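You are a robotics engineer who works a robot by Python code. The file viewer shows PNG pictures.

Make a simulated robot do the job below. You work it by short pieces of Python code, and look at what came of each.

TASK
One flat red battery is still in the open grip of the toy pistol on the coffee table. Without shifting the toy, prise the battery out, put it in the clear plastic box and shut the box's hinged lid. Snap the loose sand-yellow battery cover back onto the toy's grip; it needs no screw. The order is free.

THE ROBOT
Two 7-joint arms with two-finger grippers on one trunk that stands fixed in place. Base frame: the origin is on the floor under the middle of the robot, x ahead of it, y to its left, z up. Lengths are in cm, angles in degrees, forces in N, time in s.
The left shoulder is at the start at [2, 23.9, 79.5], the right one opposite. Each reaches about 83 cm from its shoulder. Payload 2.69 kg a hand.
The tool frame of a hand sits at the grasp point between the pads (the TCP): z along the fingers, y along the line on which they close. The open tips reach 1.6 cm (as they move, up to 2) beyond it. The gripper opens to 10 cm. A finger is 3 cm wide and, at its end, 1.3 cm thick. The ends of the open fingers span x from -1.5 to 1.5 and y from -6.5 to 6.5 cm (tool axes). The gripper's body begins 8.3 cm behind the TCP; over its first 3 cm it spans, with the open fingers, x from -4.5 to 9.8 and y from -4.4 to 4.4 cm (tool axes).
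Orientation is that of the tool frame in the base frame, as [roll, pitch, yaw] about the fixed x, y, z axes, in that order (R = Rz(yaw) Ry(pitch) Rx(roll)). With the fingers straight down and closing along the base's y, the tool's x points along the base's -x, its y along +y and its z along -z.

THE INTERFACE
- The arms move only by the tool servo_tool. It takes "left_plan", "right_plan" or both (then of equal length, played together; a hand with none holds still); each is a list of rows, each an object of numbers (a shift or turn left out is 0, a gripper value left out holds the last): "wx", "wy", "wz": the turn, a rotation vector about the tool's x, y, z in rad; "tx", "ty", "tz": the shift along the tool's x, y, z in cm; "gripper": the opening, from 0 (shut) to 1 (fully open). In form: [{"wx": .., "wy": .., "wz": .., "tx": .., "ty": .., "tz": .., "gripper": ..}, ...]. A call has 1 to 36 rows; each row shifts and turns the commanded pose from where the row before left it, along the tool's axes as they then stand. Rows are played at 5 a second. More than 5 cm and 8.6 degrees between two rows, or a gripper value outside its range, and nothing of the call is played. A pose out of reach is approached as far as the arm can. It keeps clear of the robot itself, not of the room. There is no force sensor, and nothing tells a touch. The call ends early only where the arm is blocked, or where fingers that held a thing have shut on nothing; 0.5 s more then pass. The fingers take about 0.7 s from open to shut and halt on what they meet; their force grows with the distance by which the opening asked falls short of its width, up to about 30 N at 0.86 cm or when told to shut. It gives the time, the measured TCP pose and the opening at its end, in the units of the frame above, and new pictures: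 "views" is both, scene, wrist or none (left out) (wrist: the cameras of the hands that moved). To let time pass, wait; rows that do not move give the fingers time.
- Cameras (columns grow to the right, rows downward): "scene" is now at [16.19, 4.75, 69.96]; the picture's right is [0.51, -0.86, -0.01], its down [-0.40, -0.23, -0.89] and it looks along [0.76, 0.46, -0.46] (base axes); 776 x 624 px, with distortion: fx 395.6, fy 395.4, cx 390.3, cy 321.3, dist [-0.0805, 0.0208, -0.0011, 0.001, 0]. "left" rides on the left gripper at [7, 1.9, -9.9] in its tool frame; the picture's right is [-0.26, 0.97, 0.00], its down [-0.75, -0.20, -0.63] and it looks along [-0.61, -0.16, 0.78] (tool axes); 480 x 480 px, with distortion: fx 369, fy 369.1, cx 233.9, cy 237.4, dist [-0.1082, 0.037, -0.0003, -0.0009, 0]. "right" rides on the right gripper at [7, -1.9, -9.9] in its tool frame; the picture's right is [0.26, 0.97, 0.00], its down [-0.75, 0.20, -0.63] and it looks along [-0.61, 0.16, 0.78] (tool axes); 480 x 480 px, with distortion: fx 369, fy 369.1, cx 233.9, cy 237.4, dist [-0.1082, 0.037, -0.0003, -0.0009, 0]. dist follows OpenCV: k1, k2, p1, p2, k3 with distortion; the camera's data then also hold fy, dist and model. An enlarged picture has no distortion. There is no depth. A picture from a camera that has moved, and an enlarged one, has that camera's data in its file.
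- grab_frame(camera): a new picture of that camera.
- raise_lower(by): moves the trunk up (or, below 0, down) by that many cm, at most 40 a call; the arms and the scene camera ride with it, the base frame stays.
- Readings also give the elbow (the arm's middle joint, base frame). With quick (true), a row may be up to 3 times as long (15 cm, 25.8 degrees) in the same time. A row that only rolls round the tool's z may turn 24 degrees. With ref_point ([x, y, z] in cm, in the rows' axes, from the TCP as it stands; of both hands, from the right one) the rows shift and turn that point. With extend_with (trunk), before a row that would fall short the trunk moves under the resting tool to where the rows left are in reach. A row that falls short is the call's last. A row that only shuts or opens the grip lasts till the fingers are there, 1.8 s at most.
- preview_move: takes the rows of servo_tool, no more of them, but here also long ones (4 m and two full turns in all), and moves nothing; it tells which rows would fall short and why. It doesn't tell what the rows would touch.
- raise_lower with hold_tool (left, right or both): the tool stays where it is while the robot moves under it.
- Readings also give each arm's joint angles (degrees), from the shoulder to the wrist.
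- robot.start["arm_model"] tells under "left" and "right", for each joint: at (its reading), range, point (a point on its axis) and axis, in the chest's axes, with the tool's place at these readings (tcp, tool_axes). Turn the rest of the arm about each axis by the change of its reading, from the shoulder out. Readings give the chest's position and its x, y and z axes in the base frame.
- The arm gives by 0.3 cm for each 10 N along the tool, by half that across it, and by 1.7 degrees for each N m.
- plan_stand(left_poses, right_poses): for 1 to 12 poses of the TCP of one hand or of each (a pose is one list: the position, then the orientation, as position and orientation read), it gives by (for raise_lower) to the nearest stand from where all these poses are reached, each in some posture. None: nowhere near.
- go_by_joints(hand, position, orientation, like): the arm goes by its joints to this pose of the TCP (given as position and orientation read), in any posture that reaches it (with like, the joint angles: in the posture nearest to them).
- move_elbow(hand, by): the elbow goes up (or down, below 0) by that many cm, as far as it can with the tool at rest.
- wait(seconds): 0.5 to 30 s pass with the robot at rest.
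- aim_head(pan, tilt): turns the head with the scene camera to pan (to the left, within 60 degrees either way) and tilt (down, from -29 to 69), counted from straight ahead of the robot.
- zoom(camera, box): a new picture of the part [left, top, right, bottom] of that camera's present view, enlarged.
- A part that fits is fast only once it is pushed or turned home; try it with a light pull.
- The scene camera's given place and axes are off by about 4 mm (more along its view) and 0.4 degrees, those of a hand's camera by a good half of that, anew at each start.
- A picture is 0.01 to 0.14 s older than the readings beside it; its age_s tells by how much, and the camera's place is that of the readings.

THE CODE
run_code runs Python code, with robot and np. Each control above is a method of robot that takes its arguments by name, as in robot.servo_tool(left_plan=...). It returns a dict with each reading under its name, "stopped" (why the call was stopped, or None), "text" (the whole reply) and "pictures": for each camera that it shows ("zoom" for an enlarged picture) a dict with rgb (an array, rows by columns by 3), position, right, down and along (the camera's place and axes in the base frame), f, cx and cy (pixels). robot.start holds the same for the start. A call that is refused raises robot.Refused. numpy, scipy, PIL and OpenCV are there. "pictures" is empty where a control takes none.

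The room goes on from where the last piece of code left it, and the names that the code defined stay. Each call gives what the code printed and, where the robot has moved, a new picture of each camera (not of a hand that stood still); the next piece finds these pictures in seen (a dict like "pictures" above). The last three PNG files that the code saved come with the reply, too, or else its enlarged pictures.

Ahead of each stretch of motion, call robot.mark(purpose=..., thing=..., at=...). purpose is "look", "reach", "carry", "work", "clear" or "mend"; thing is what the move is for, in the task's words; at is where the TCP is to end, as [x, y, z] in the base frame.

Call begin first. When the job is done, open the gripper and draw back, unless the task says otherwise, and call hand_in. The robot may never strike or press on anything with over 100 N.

Request:
begin()

```text
The code runs in /workdir/runs/start0.
time_s: 0.0
left_position: [40.91, 42.64, 82.69]
left_orientation: [-179.8, 0.0, -180.0]
left_width: 10.03
left_joint angles: [166.6, 11.3, -21.6, 89.7, -5.0, -72.9, -22.3]
left_elbow: [12.07, 31.43, 109.49]
right_position: [42.86, 4.28, 75.84]
right_orientation: [-180.0, 0.1, 179.9]
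right_width: 10.01
right_joint angles: [119.6, 4.6, 82.6, 79.9, 118.9, 90.6, -106.4]
right_elbow: [30.34, -23.59, 95.31]
trunk travel left (down, up): [-2.2, 66.8]
chest position: [1.41, 0.0, 79.46]
chest axes: [[0.9999, -0.0001, -0.0173], [0.0001, 1.0, -0.0001], [0.0173, 0.0001, 0.9999]]
head pan, tilt: [30.7, 26.3]
at 0 s; pictures: scene, right, left
```

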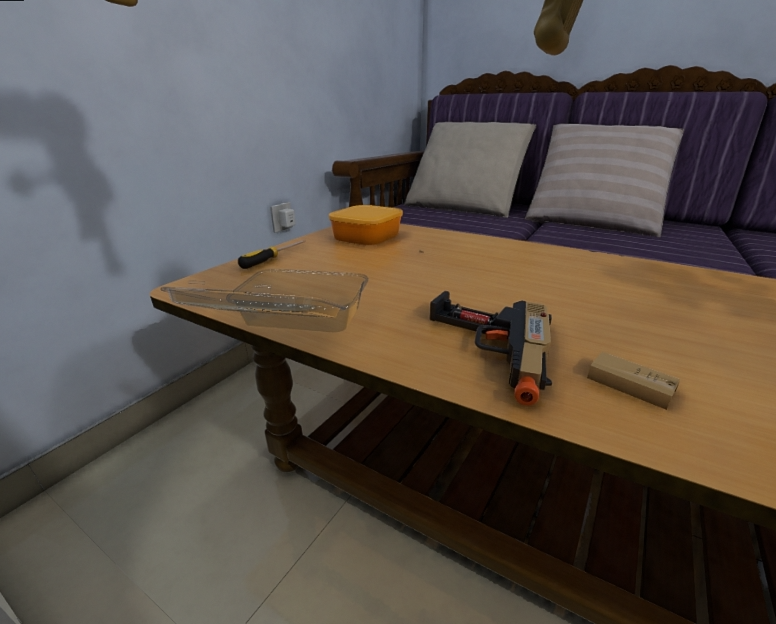

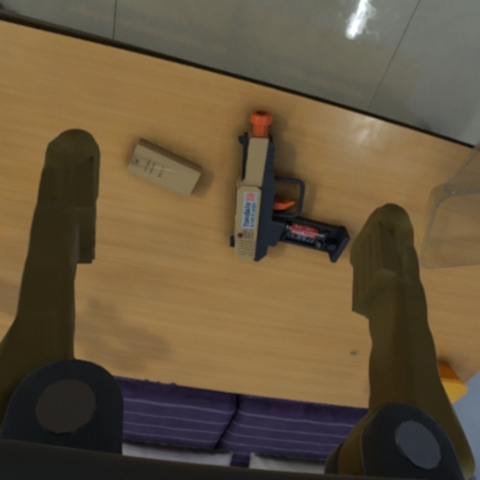

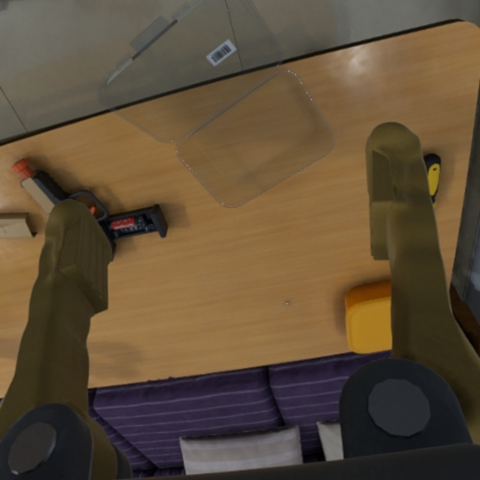

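```python
import numpy as np, cv2, json
from PIL import Image
s=robot.start
print(s.keys())
print(s['text'])
print(json.dumps(s['arm_model'],default=lambda o:o.tolist()))
for k,p in s['pictures'].items():
    print(k,{a:b for a,b in p.items() if a!='rgb'})
z1=robot.zoom(camera='scene',box=[420,270,570,420])
z2=robot.zoom(camera='scene',box=[570,330,700,430])
z3=robot.zoom(camera='scene',box=[145,230,385,370])
print(z1['text'])
print({a:b for a,b in z1['pictures']['zoom'].items() if a!='rgb'},z1['pictures']['zoom']['rgb'].shape)
```

```text
dict_keys(['stopped', 'text', 'time_s', 'left_position', 'left_orientation', 'left_width', 'left_joint angles', 'left_elbow', 'right_position', 'right_orientation', 'right_width', 'right_joint angles', 'right_elbow', 'trunk travel left (down, up)', 'chest position', 'chest axes', 'head pan, tilt', 'pictures', 'arm_model'])
time_s: 0.0
left_position: [40.91, 42.64, 82.69]
left_orientation: [-179.8, 0.0, -180.0]
left_width: 10.03
left_joint angles: [166.6, 11.3, -21.6, 89.7, -5.0, -72.9, -22.3]
left_elbow: [12.07, 31.43, 109.49]
right_position: [42.86, 4.28, 75.84]
right_orientation: [-180.0, 0.1, 179.9]
right_width: 10.01
right_joint angles: [119.6, 4.6, 82.6, 79.9, 118.9, 90.6, -106.4]
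right_elbow: [30.34, -23.59, 95.31]
trunk travel left (down, up): [-2.2, 66.8]
chest position: [1.41, 0.0, 79.46]
chest axes: [[0.9999, -0.0001, -0.0173], [0.0001, 1.0, -0.0001], [0.0173, 0.0001, 0.9999]]
head pan, tilt: [30.7, 26.3]
{"left": {"at": [166.6, 11.26, -21.6, 89.71, -5.02, -72.86, -22.29], "range": [[-66.0, 170.0], [-23.0, 147.0], [-147.0, 147.0], [2.0, 144.0], [-164.0, 164.0], [-115.0, 115.0], [-172.0, 172.0]], "point": [[0.63, 16.97, 0.05], [0.63, 23.88, 0.05], [2.67, 25.76, 9.31], [10.06, 31.24, 30.13], [19.18, 35.26, 30.44], [37.27, 42.59, 25.07], [37.45, 42.58, 19.58]], "axis": [[0.0, -1.0, -0.0001], [-0.9766, 0.0, 0.215], [-0.2109, -0.1953, -0.9578], [-0.3986, 0.9119, -0.0981], [-0.8936, -0.362, 0.2653], [0.379, -0.9253, 0.0138], [-0.0336, 0.0011, 0.9994]], "slides": [false, false, false, false, false, false, false], "tcp": [37.96, 42.56, 4.59], "tool_axes": [[-0.9994, 0.0, -0.0336], [0.0001, 1.0, -0.0011], [0.0336, -0.0011, -0.9994]]}, "right": {"at": [119.58, 4.61, 82.57, 79.94, 118.87, 90.56, -106.36], "range": [[-66.0, 170.0], [-23.0, 147.0], [-147.0, 147.0], [2.0, 144.0], [-164.0, 164.0], [-115.0, 115.0], [-172.0, 172.0]], "point": [[0.63, -16.98, 0.05], [0.63, -23.89, 0.05], [8.93, -24.66, 4.95], [28.69, -23.55, 16.18], [33.81, -15.16, 17.87], [39.52, 4.25, 18.25], [39.71, 4.24, 12.76]], "axis": [[0.0, -1.0, -0.0001], [0.5086, 0.0001, -0.861], [0.8582, -0.0804, 0.5069], [-0.4953, 0.1288, 0.8591], [0.2821, 0.9592, 0.0189], [-0.9587, 0.2826, -0.0331], [0.0343, -0.0007, -0.9994]], "slides": [false, false, false, false, false, false, false], "tcp": [40.22, 4.23, -2.23], "tool_axes": [[-0.9994, 0.0009, -0.0343], [0.001, 1.0, -0.0007], [0.0343, -0.0007, -0.9994]]}}
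scene {'position': array([16.19,  4.75, 69.96]), 'right': array([ 0.5106, -0.8598, -0.0088]), 'down': array([-0.3961, -0.2261, -0.8899]), 'along': array([ 0.7632,  0.4578, -0.456 ]), 'f': 395.6, 'cx': 390.3, 'cy': 321.3, 'fy': 395.4, 'dist': array([-0.0805,  0.0208, -0.0011,  0.001 ,  0.    ]), 'model': 'radial', 'age_s': 0.028}
right {'position': array([35.93,  2.29, 85.68]), 'right': array([-2.580e-01,  9.661e-01, -5.000e-04]), 'down': array([0.7516, 0.2011, 0.6282]), 'along': array([ 0.607 ,  0.1616, -0.7781]), 'f': 369.0, 'cx': 233.9, 'cy': 237.4, 'fy': 369.1, 'dist': array([-0.1082,  0.037 , -0.0003, -0.0009,  0.    ]), 'model': 'radial', 'age_s': 0.018}
left {'position': array([33.73, 44.48, 92.51]), 'right': array([ 0.2583,  0.966 , -0.0025]), 'down': array([ 0.7512, -0.1991,  0.6293]), 'along': array([ 0.6075, -0.1644, -0.7772]), 'f': 369.0, 'cx': 233.9, 'cy': 237.4, 'fy': 369.1, 'dist': array([-0.1082,  0.037 , -0.0003, -0.0009,  0.    ]), 'model': 'radial', 'age_s': 0.05}
4.11 times; it has an f, cx and cy of its own
{'position': array([16.19,  4.75, 69.96]), 'right': array([ 0.5106, -0.8598, -0.0088]), 'down': array([-0.3961, -0.2261, -0.8899]), 'along': array([ 0.7632,  0.4578, -0.456 ]), 'f': 1625.2, 'cx': -49.9, 'cy': 213.8, 'age_s': 0.028} (628, 776, 3)
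at 0 s; pictures: 002_zoom.png, 003_zoom.png, 004_zoom.png
```

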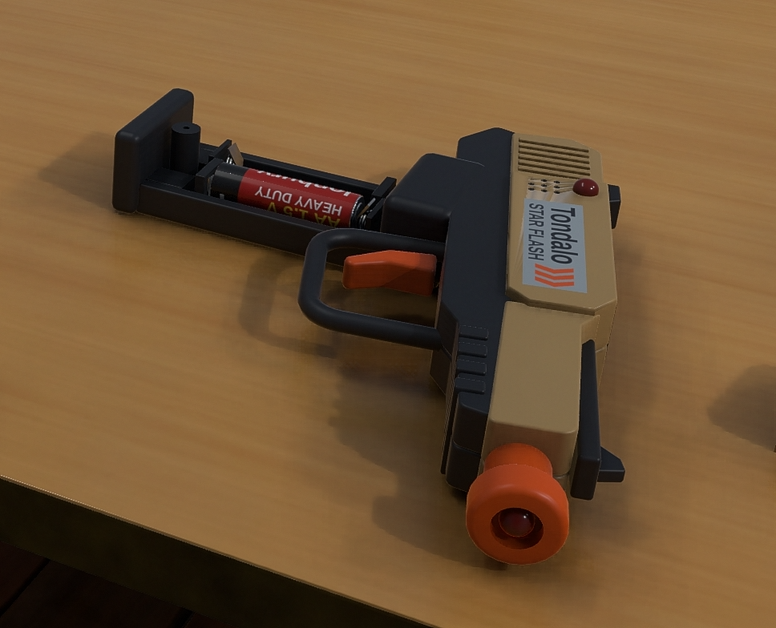

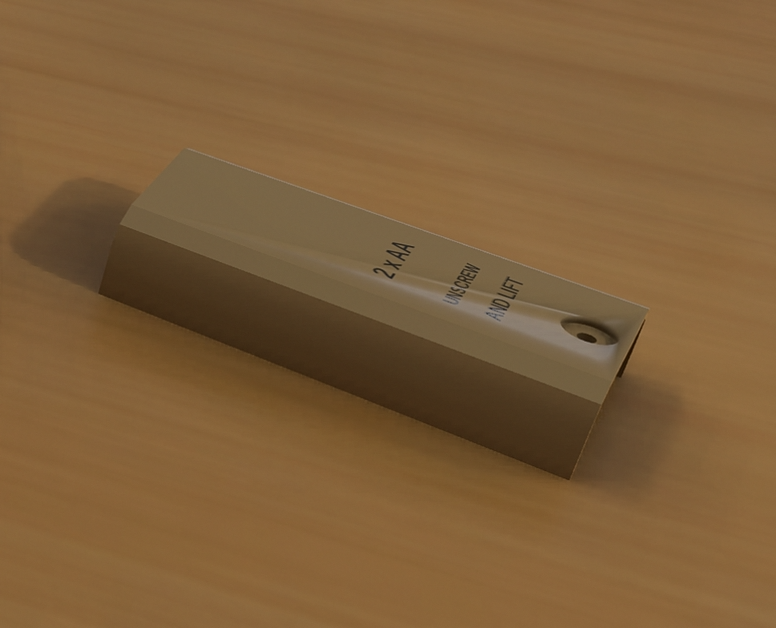

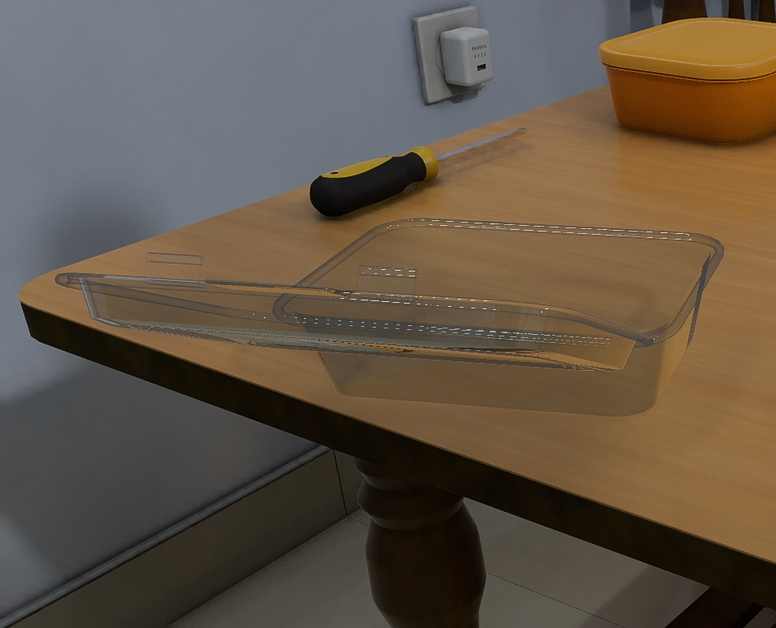

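```python
z4=robot.zoom(camera='right',box=[260,180,360,280])
z5=robot.zoom(camera='right',box=[115,120,215,220])
z6=robot.zoom(camera='left',box=[90,0,350,220])
```

```text
at 0 s; pictures: 005_zoom.png, 006_zoom.png, 007_zoom.png
```

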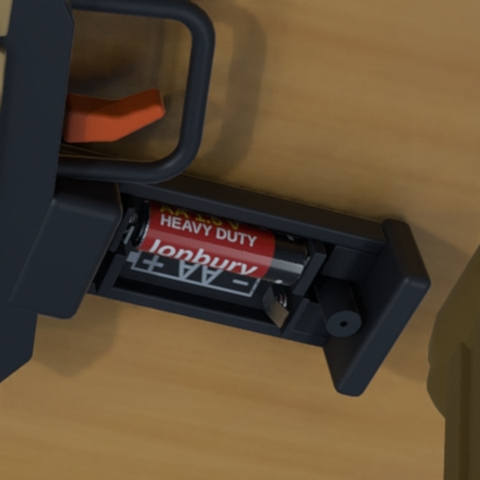

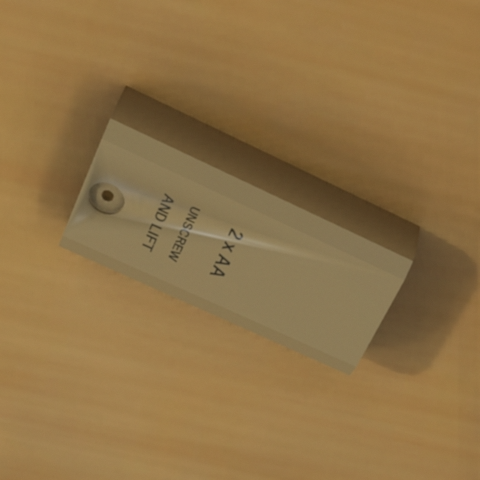

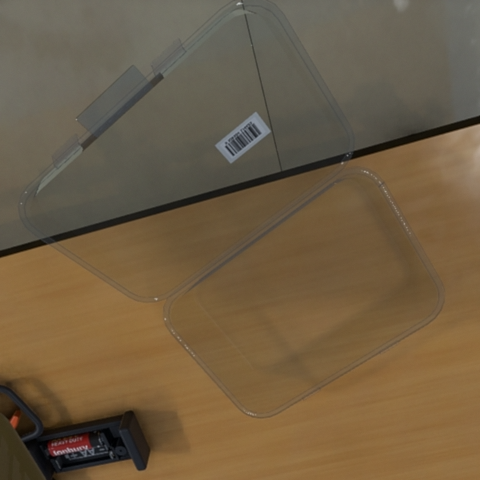

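```python
from scipy.spatial.transform import Rotation as Rot
np.set_printoptions(precision=2,suppress=True,linewidth=160)
def P(z): return z['pictures']['zoom'] if 'pictures' in z else z
def ray(p,u,v):
    p=P(p)
    if 'dist' in p and p.get('dist') is not None:
        K=np.array([[p['f'],0,p['cx']],[0,p.get('fy',p['f']),p['cy']],[0,0,1]])
        x,y=cv2.undistortPoints(np.array([[[u,v]]],float),K,np.array(p['dist'],float))[0,0]
    else:
        x=(u-p['cx'])/p['f'];y=(v-p['cy'])/p.get('fy',p['f'])
    d=np.array(p['along'])+x*np.array(p['right'])+y*np.array(p['down'])
    return np.array(p['position'],float),d/np.linalg.norm(d)
def onz(p,u,v,z):
    o,d=ray(p,u,v); return o+d*(z-o[2])/d[2]
def tri(*obs):
    A=np.zeros((3,3));b=np.zeros(3);R=[]
    for p,u,v in obs:
        o,d=ray(p,u,v);M=np.eye(3)-np.outer(d,d);A+=M;b+=M@o;R.append((o,M))
    x=np.linalg.solve(A,b)
    return x,np.array([np.linalg.norm(M@(x-o)) for o,M in R])
def proj(p,X):
    p=P(p);X=np.atleast_2d(np.array(X,float))-np.array(p['position'])
    c=np.stack([X@np.array(p['right']),X@np.array(p['down']),X@np.array(p['along'])],1)
    x=c[:,0]/c[:,2];y=c[:,1]/c[:,2]
    if p.get('dist') is not None:
        k1,k2,p1,p2,k3=p['dist'];r2=x*x+y*y;g=1+k1*r2+k2*r2*r2
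        x,y=x*g+2*p1*x*y+p2*(r2+2*x*x),y*g+p1*(r2+2*y*y)+2*p2*x*y
    return np.stack([p['cx']+p['f']*x,p['cy']+p.get('fy',p['f'])*y],1)
print('boss',tri((z1,186,128),(z4,343,323)))
print('cover hole',tri((z2,588,338),(z5,107,195)))
print('cover bottom near L',tri((z2,99,293),(z5,420,227)))
print('cover bottom near R',tri((z2,571,479),(z5,127,86)))
print('cover shoulder near L',tri((z2,120,224),(z5,413,261)))
print('cover shoulder near R',tri((z2,601,404),(z5,111,119)))
print('cover far L',tri((z2,187,149),(z5,357,362)))
print('cover far R',tri((z2,648,309),(z5,67,230)))
za=robot.zoom(camera='scene',box=[425,285,515,345])
zb=robot.zoom(camera='left',box=[95,185,175,265])
zc=robot.zoom(camera='right',box=[200,95,375,270])
```

```text
boss (array([64.39, 24.07, 46.9 ]), array([0.05, 0.05]))
cover hole (array([58.56, -3.7 , 45.8 ]), array([0.09, 0.09]))
cover bottom near L (array([58.26,  4.19, 44.18]), array([0.07, 0.07]))
cover bottom near R (array([56.29, -3.76, 44.19]), array([0.07, 0.07]))
cover shoulder near L (array([58.41,  4.14, 45.78]), array([0.07, 0.07]))
cover shoulder near R (array([56.49, -3.81, 45.74]), array([0.09, 0.09]))
cover far L (array([61.63,  3.28, 46.08]), array([0.06, 0.06]))
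cover far R (array([59.63, -4.56, 46.1 ]), array([0.07, 0.07]))
at 0 s; pictures: 008_zoom.png, 009_zoom.png, 010_zoom.png
```

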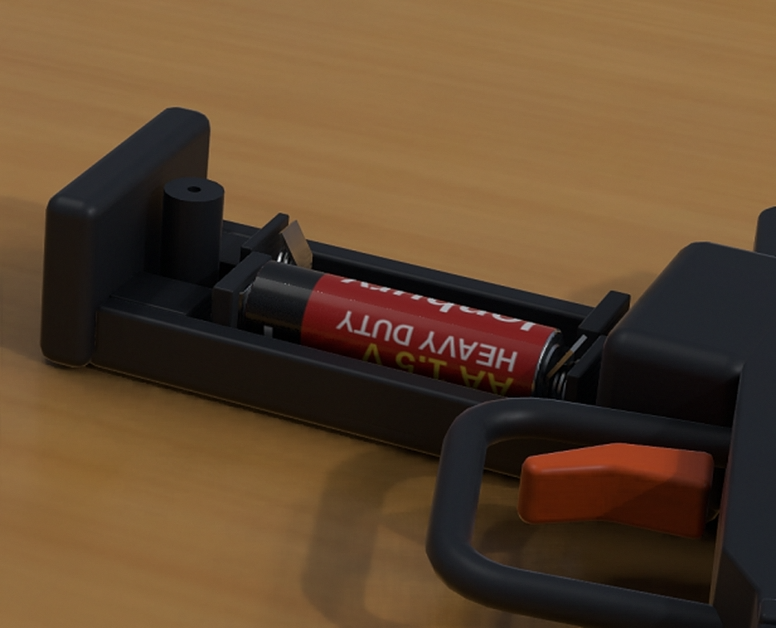

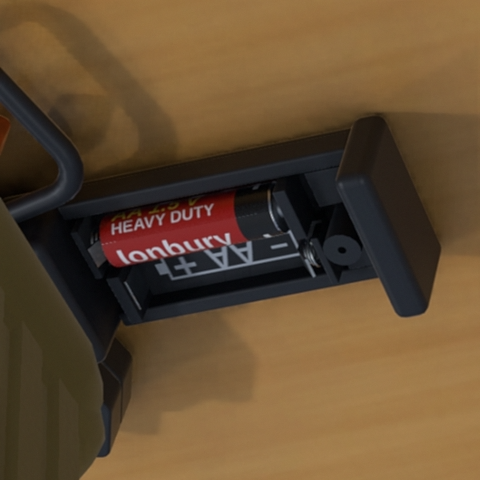

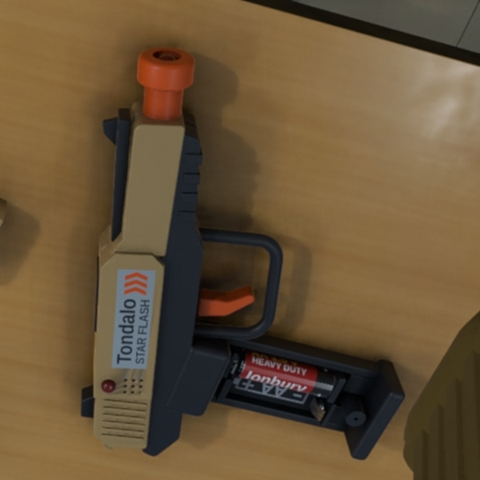

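```python
def show(p,name,box=None,scale=2,gamma=0.55,pts=None,grid=None,lines=None):
    p=P(p);im=p['rgb']
    if box is None: box=[0,0,im.shape[1],im.shape[0]]
    l,t,r,b=box
    im=(255*(im[t:b,l:r]/255.)**gamma).astype(np.uint8)
    im=cv2.resize(im,None,fx=scale,fy=scale,interpolation=cv2.INTER_CUBIC)
    T=lambda u,v:(int(round((u-l+.5)*scale-.5)),int(round((v-t+.5)*scale-.5)))
    if grid:
        for u in range((l//grid+1)*grid,r,grid):
            cv2.line(im,T(u,t),(T(u,t)[0],10),(255,255,0),1);cv2.putText(im,str(u),(T(u,t)[0]-12,22),0,.4,(255,255,0),1)
            for v in range((t//grid+1)*grid,b,grid): cv2.circle(im,T(u,v),1,(255,255,0),-1)
        for v in range((t//grid+1)*grid,b,grid):
            cv2.line(im,T(l,v),(10,T(l,v)[1]),(255,255,0),1);cv2.putText(im,str(v),(12,T(l,v)[1]+4),0,.4,(255,255,0),1)
    if pts is not None:
        for u,v in proj(p,pts): cv2.circle(im,T(u,v),2,(0,255,0),-1)
    if lines is not None:
        for L in lines:
            q=proj(p,L)
            for a,c in zip(q[:-1],q[1:]): cv2.line(im,T(*a),T(*c),(0,255,0),1,cv2.LINE_AA)
    Image.fromarray(im).save(name)
show(za,'a.png',[20,90,700,500],2,grid=50)
show(z4,'b.png',[0,150,450,410],3,grid=50)
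show(zb,'c.png',[20,100,460,360],3,grid=50)
print(tri((za,193,189),(z4,343,323),(zb,342,251)))
```

```text
(array([63.52, 23.52, 47.64]), array([0.34, 0.26, 0.19]))
at 0 s; pictures: a.png, b.png, c.png
```

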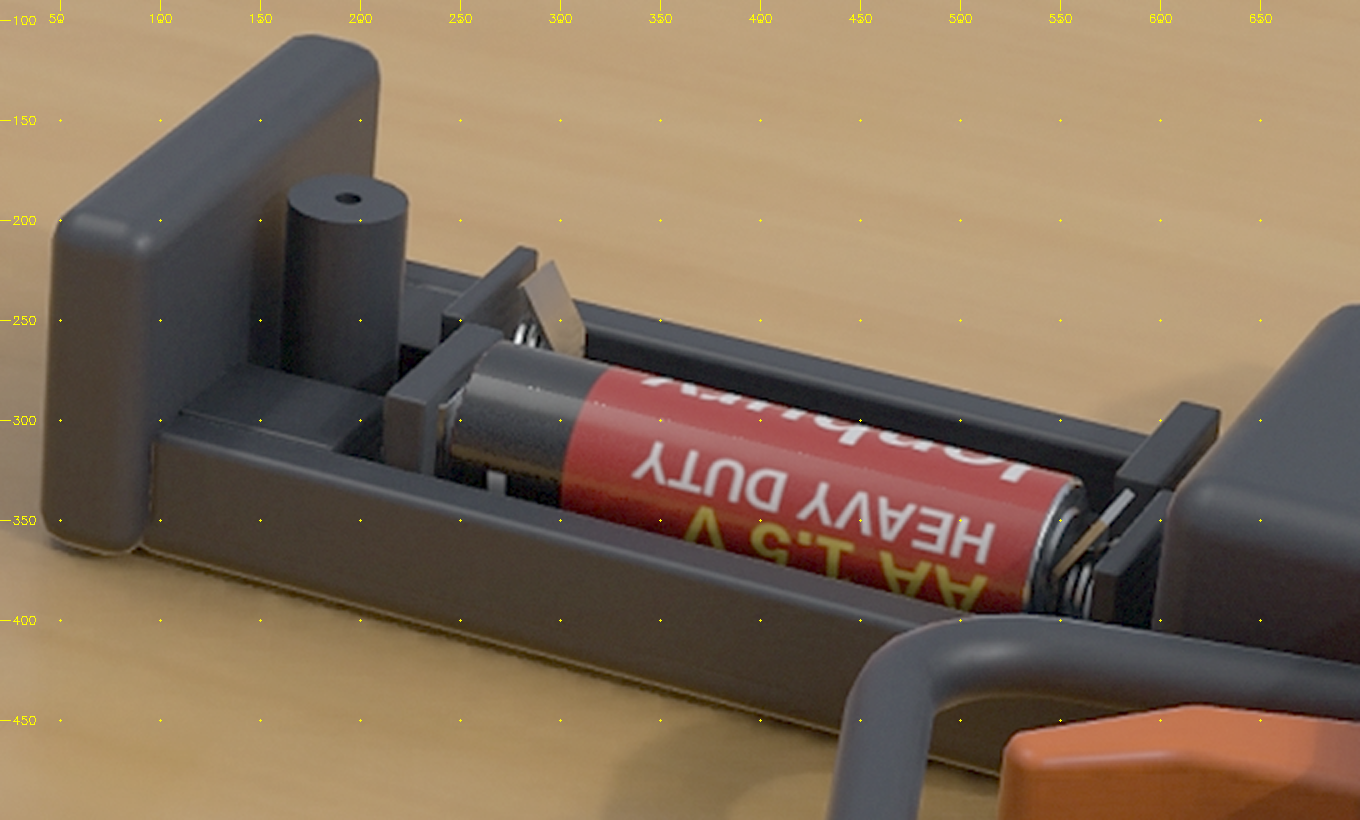

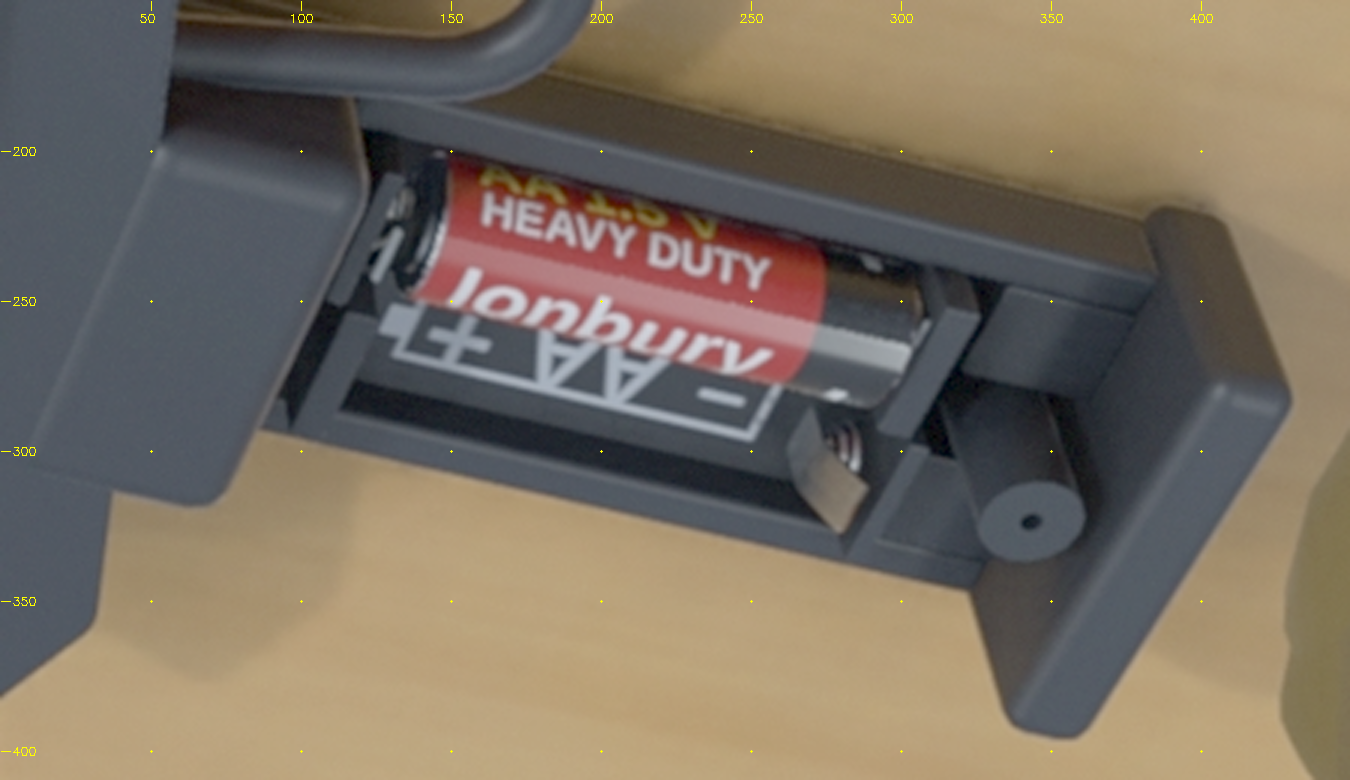

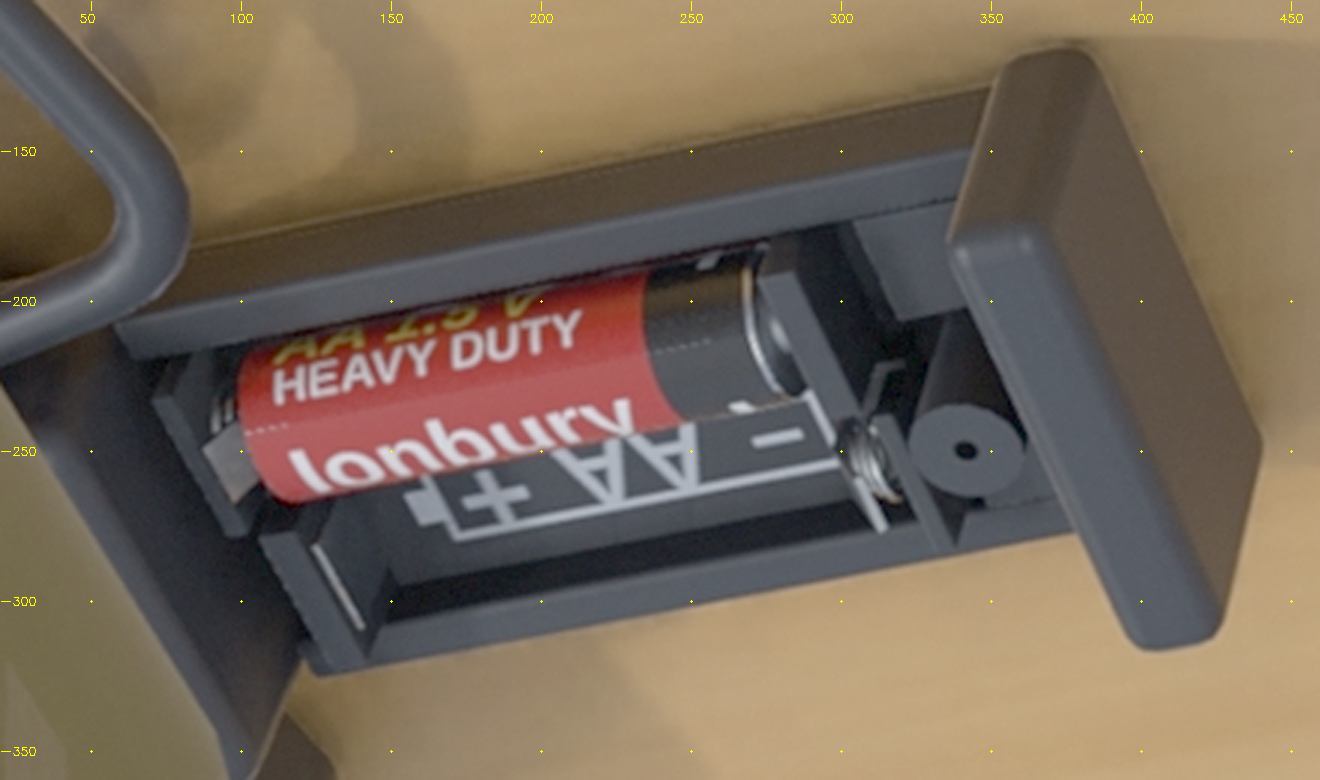

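```python
f1=robot.zoom(camera='scene',box=[505,0,605,75])
f2=robot.zoom(camera='right',box=[310,185,460,335])
f3=robot.zoom(camera='left',box=[320,115,480,275])
show(f1,'a.png',None,1);show(f2,'b.png',None,2);show(f3,'c.png',None,2)
```

```text
at 0 s; pictures: a.png, b.png, c.png
```

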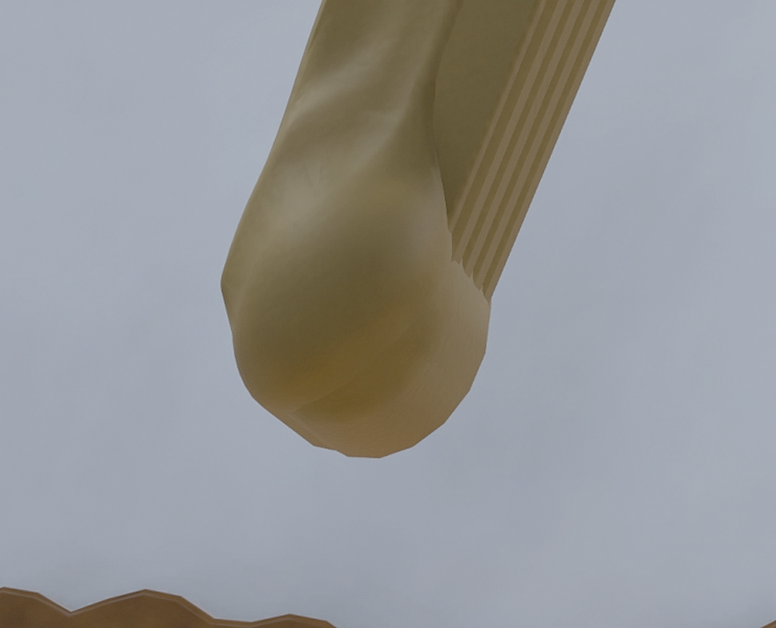

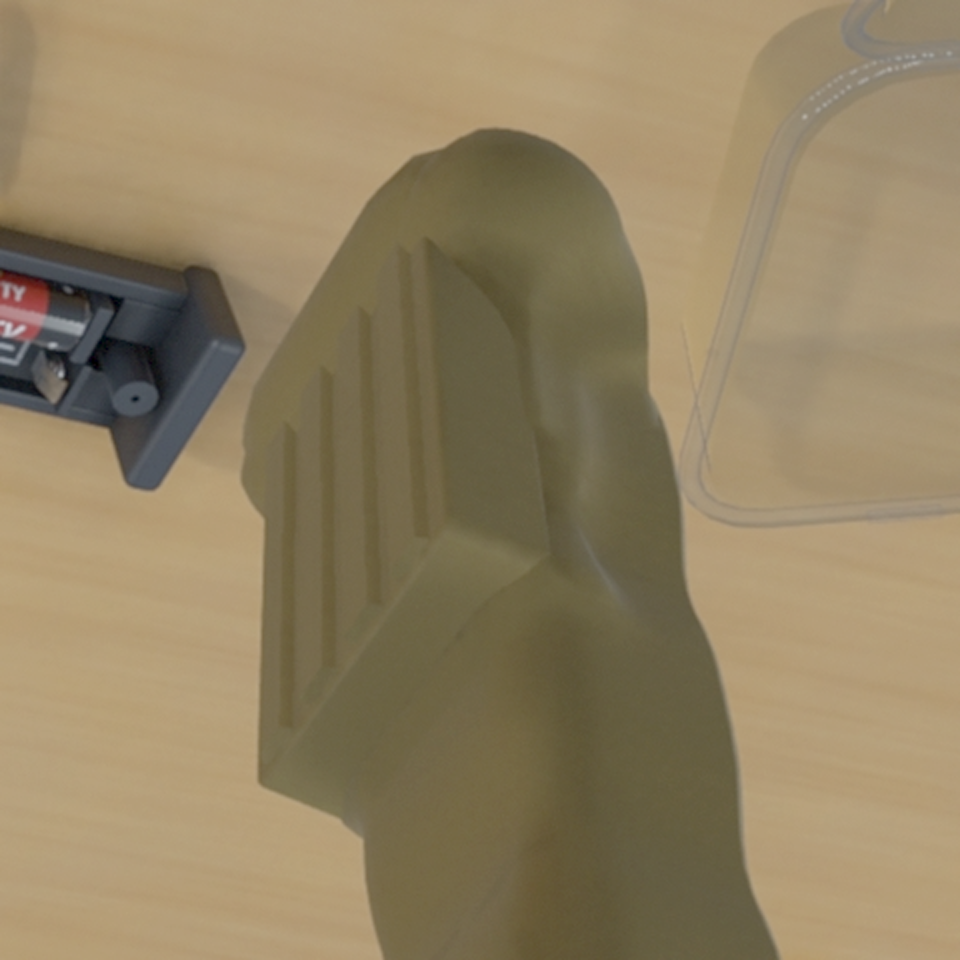

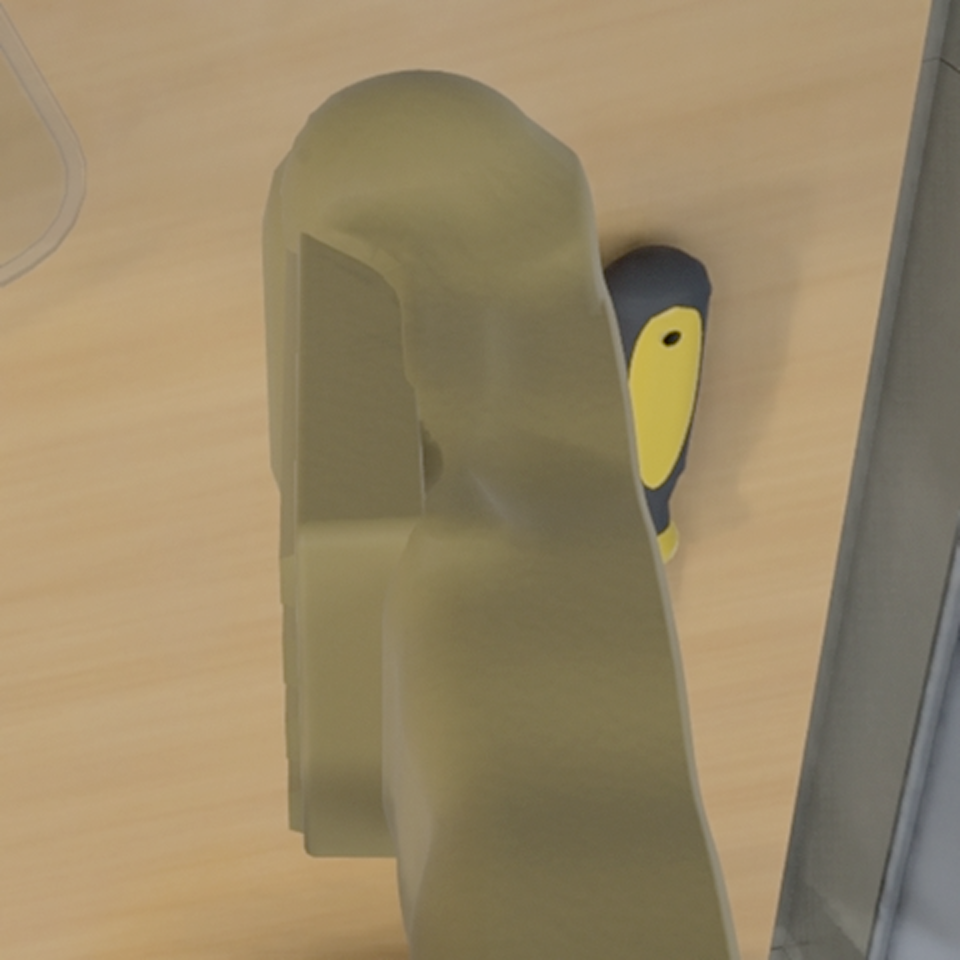

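```python
def rect(p,o,ex,ey,w,h,ppc=100,gamma=0.6,name=None,grid=1):
    p=P(p);o=np.array(o,float);ex=np.array(ex,float);ey=np.array(ey,float)
    a=np.arange(w[0],w[1],1/ppc);b=np.arange(h[0],h[1],1/ppc)
    A,B=np.meshgrid(a,b);X=o+A[...,None]*ex+B[...,None]*ey
    q=proj(p,X.reshape(-1,3)).reshape(A.shape+(2,)).astype(np.float32)
    im=cv2.remap(p['rgb'],q[...,0],q[...,1],cv2.INTER_CUBIC)
    im=(255*(im/255.)**gamma).astype(np.uint8)
    if grid:
        for u in np.arange(np.ceil(w[0]/grid)*grid,w[1],grid):
            cv2.putText(im,'%g'%u,(int((u-w[0])*ppc)-6,12),0,.4,(255,255,0),1)
            for v in np.arange(np.ceil(h[0]/grid)*grid,h[1],grid):
                cv2.drawMarker(im,(int(round((u-w[0])*ppc)),int(round((v-h[0])*ppc))),(255,255,0),0,5,1)
        for v in np.arange(np.ceil(h[0]/grid)*grid,h[1],grid):
            cv2.putText(im,'%g'%v,(2,int((v-h[0])*ppc)+4),0,.4,(255,255,0),1)
    if name: Image.fromarray(im).save(name)
    return im
rect(f1,[42.86-1.0,4.28,75.84],[0,-1,0],[0,0,-1],(-8,-3),(-2,3),160,name='a.png',grid=0.5)
s1=robot.zoom(camera='scene',box=[390,225,455,280]);s2=robot.zoom(camera='right',box=[320,320,390,390]);s3=robot.zoom(camera='left',box=[250,265,320,335])
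Image.fromarray(np.hstack([P(s1)['rgb'][74:554],P(s2)['rgb'],P(s3)['rgb']])).save('b.png')
```

```text
at 0 s; pictures: a.png, b.png
```

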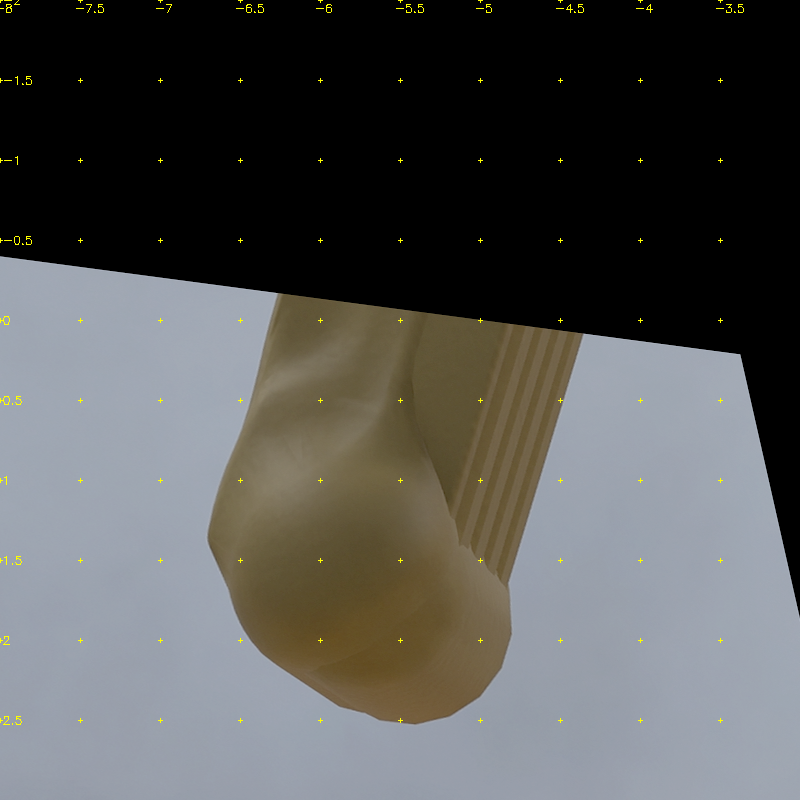

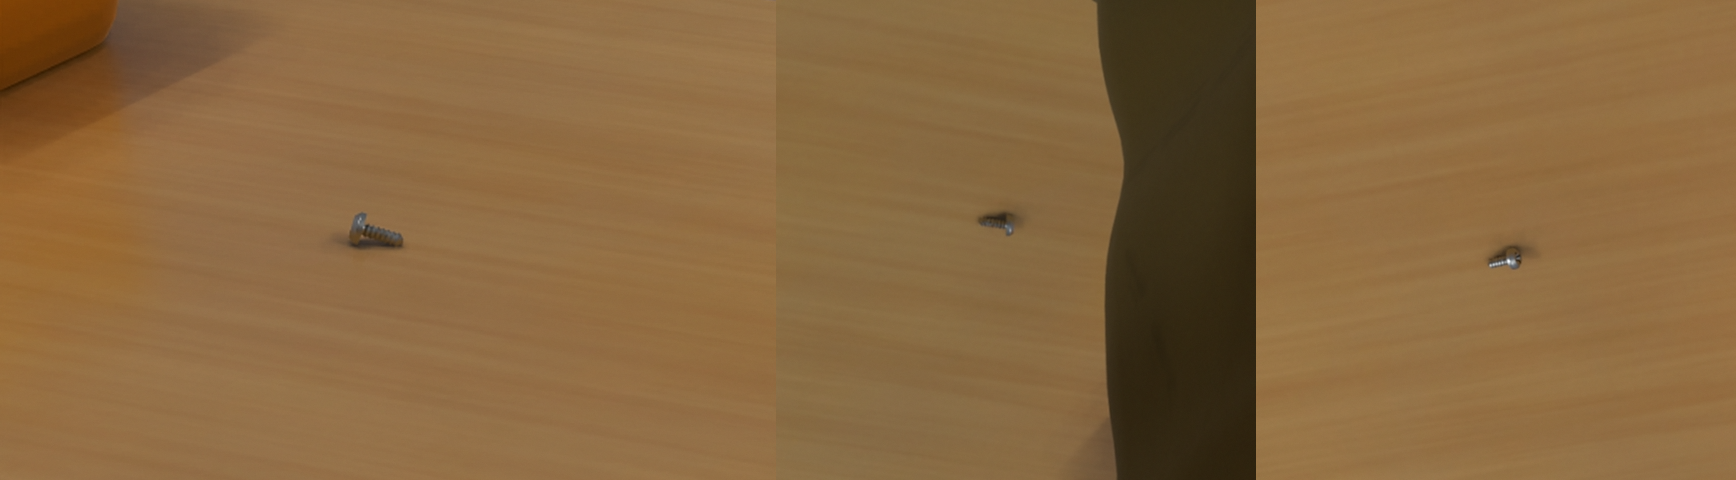

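```python
from scipy.optimize import least_squares
def corr(p,c):
    p=dict(P(p));R=np.stack([p['right'],p['down'],p['along']],1)
    p['position']=np.array(p['position'])+R@c[:3]
    R2=R@Rot.from_rotvec(np.radians(c[3:6])).as_matrix()
    p['right'],p['down'],p['along']=R2.T
    return p
OBS={
 'boss':[('s',za,193.5,189),('r',z4,343,323.5),('l',zb,341.7,249.7)],
 'pw_no':[('s',za,212,287),('r',z4,326,255),('l',zb,284,190)],
 'pw_ni':[('s',za,231,291),('r',z4,314,252),('l',zb,272,192)],
 'pw_fo':[('s',za,253,252),('r',z4,304,296),('l',zb,308,237)],
 'pw_fi':[('s',za,271,256),('r',z4,293,293),('l',zb,297,239)],
 'qw_fi':[('s',za,611,291),('l',zb,139,323)],
 'qw_ni':[('s',za,578,330),('r',z4,124,255),('l',zb,119,277)],
 'tab_f':[('s',za,296,220.5),('r',z4,280,327),('l',zb,314,276)],
 'tab_n':[('s',za,280,233),('r',z4,289,312)],
 'screw':[('s',s1,402,316),('r',s2,202,219),('l',s3,233,264)],
 'c_hole':[('s',z2,588,338),('r',z5,107,195)],
 'c_bl':[('s',z2,99,293),('r',z5,420,227)],
 'c_br':[('s',z2,571,479),('r',z5,127,86)],
 'c_sl':[('s',z2,120,224),('r',z5,413,261)],
 'c_sr':[('s',z2,601,404),('r',z5,111,119)],
}
CAL={'s':np.zeros(6),'r':np.zeros(6),'l':np.zeros(6)}
def BA(OBS,extra=None,verbose=True):
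    names=list(OBS);X0=np.array([tri(*[o[1:] for o in OBS[n]])[0] for n in names])
    sig={'s':np.array([.3,.3,.5,.3,.3,.3]),'r':np.array([.16,.16,.25,.17,.17,.17]),'l':np.array([.16,.16,.25,.17,.17,.17])}
    def f(x):
        C={k:x[6*i:6*i+6] for i,k in enumerate('srl')};X=dict(zip(names,x[18:].reshape(-1,3)));r=[C[k]/sig[k] for k in 'srl']
        for n in names:
            for k,p,u,v in OBS[n]:
                p=P(p);d=np.linalg.norm(X[n]-p['position']);sg=np.hypot(1.2,0.025/d*p['f'])
                r.append((proj(corr(p,C[k]),X[n])[0]-[u,v])/sg)
        if extra: r.append(extra(X,C))
        return np.concatenate(r)
    o=least_squares(f,np.r_[np.zeros(18),X0.ravel()])
    C={k:o.x[6*i:6*i+6] for i,k in enumerate('srl')};X=dict(zip(names,o.x[18:].reshape(-1,3)))
    cov=np.linalg.inv(o.jac.T@o.jac);sd=np.sqrt(np.diag(cov))
    if verbose:
        print('cost',o.cost,C)
        for i,n in enumerate(names): print(n,X[n],sd[18+3*i:21+3*i],[round(float(np.linalg.norm(proj(corr(p,C[k]),X[n])[0]-[u,v])),1) for k,p,u,v in OBS[n]])
    return C,X
CAL,X=BA(OBS,lambda X,C:np.array([(X['c_bl'][2]-X['c_br'][2])/.03,(X['screw'][2]-.1-X['c_br'][2])/.05]))
```

```text
cost 7.787953000831333 {'s': array([ 0.08, -0.22, -0.24,  0.05,  0.15, -0.22]), 'r': array([ 0.02, -0.14, -0.22,  0.04,  0.  ,  0.03]), 'l': array([ 0.08,  0.07,  0.29,  0.03,  0.13, -0.09])}
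boss [63.6  23.57 47.69] [0.26 0.15 0.29] [0.2, 0.3, 0.2]
pw_no [61.97 22.5  46.85] [0.25 0.15 0.3 ] [0.2, 0.4, 0.3]
pw_ni [61.96 22.16 46.85] [0.25 0.15 0.3 ] [1.2, 1.3, 0.7]
pw_fo [63.55 22.47 46.84] [0.26 0.15 0.3 ] [1.3, 1.2, 0.4]
pw_fi [63.55 22.15 46.83] [0.26 0.15 0.3 ] [1.0, 0.4, 0.7]
qw_fi [65.   16.94 46.89] [0.28 0.15 0.31] [2.0, 2.0]
qw_ni [63.54 17.   46.77] [0.27 0.15 0.31] [1.2, 1.4, 0.2]
tab_f [64.69 22.19 47.02] [0.27 0.15 0.3 ] [0.9, 0.9, 0.6]
tab_n [64.1  22.23 47.02] [0.28 0.16 0.3 ] [0.5, 0.5]
screw [89.26 39.88 45.2 ] [0.46 0.23 0.34] [0.2, 0.5, 0.6]
c_hole [57.81 -3.7  46.69] [0.25 0.22 0.33] [0.4, 0.6]
c_bl [57.52  4.03 45.09] [0.24 0.18 0.33] [0.5, 0.4]
c_br [55.6  -3.78 45.09] [0.23 0.22 0.33] [0.6, 0.8]
c_sl [57.69  3.99 46.63] [0.24 0.17 0.32] [0.1, 0.1]
c_sr [55.79 -3.81 46.62] [0.23 0.22 0.33] [0.2, 0.3]
at 0 s; pictures: none, as the robot has not moved
```

```python
def line3(obs,ys):
    out=[]
    for y in ys:
        A=[];b=[]
        for k,p,a,c,off in obs:
            q=corr(p,CAL[k]);o,d1=ray(q,*a);_,d2=ray(q,*c);n=np.cross(d1,d2);n/=np.linalg.norm(n)
            if n[2]<0:n=-n
            A.append([n[0],n[2]]);b.append(n@o-n[1]*y+off)
        x,res,_,_=np.linalg.lstsq(np.array(A),np.array(b),rcond=None);out.append([x[0],y,x[1],np.sqrt(res[0]) if len(res) else 0])
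    return np.array(out)
print('near outer top',line3([('s',za,(100,306),(470,402),0),('r',z4,(122,183),(382,243),0),('l',zb,(58,207),(343,149),0)],[17,24]))
print('near inner top',line3([('s',za,(112,297),(500,397),0),('r',z4,(122,193),(376,253),0),('l',zb,(64,219),(337,166),0)],[17,24]))
print('near bottom',line3([('s',za,(100,366),(435,458),0),('r',z4,(185,176),(381,223),0),('l',zb,(85,183),(349,130),0)],[17,24]))
print('far outer top',line3([('s',za,(224,220),(592,307),0),('r',z4,(87,293),(322,346),0),('l',zb,(128,325),(376,277),0)],[17,24]))
print('far inner top',line3([('s',za,(314,251),(582,320),0),('r',z4,(114,286),(268,320),0),('l',zb,(146,309),(324,274),0)],[17,24]))
print('batt axis',line3([('s',za,(275,260),(555,328),-.71),('r',z4,(140,250),(285,286),-.71),('l',zb,(118,267),(283,232),-.71)],[17,22]))
im=[rect(corr(p,CAL[k]),[0,0,46.25],[0,-1,0],[-1,0,0],(-26,-13),(-67,-59),100,grid=1) for k,p in [('r',z4),('l',zb)]]
Image.fromarray(im[0]).save('a.png');Image.fromarray(im[1]).save('b.png')
rect(corr(zc,CAL['r']),[0,0,48.2],[0,-1,0],[-1,0,0],(-27,-3),(-69,-45),45,grid=2,name='c.png');
```

```text
near outer top [[61.45 17.   46.2   0.09]
 [61.51 24.   46.29  0.03]]
near inner top [[61.81 17.   46.22  0.05]
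 [61.95 24.   46.27  0.02]]
near bottom [[61.54 17.   45.02  0.02]
 [61.63 24.   45.15  0.02]]
far outer top [[65.5  17.   46.27  0.02]
 [65.63 24.   46.29  0.01]]
far inner top [[65.13 17.   46.18  0.01]
 [65.06 24.   46.43  0.07]]
batt axis [[62.63 17.   46.39  0.  ]
 [62.72 22.   46.42  0.08]]
at 0 s; pictures: a.png, b.png, c.png
```

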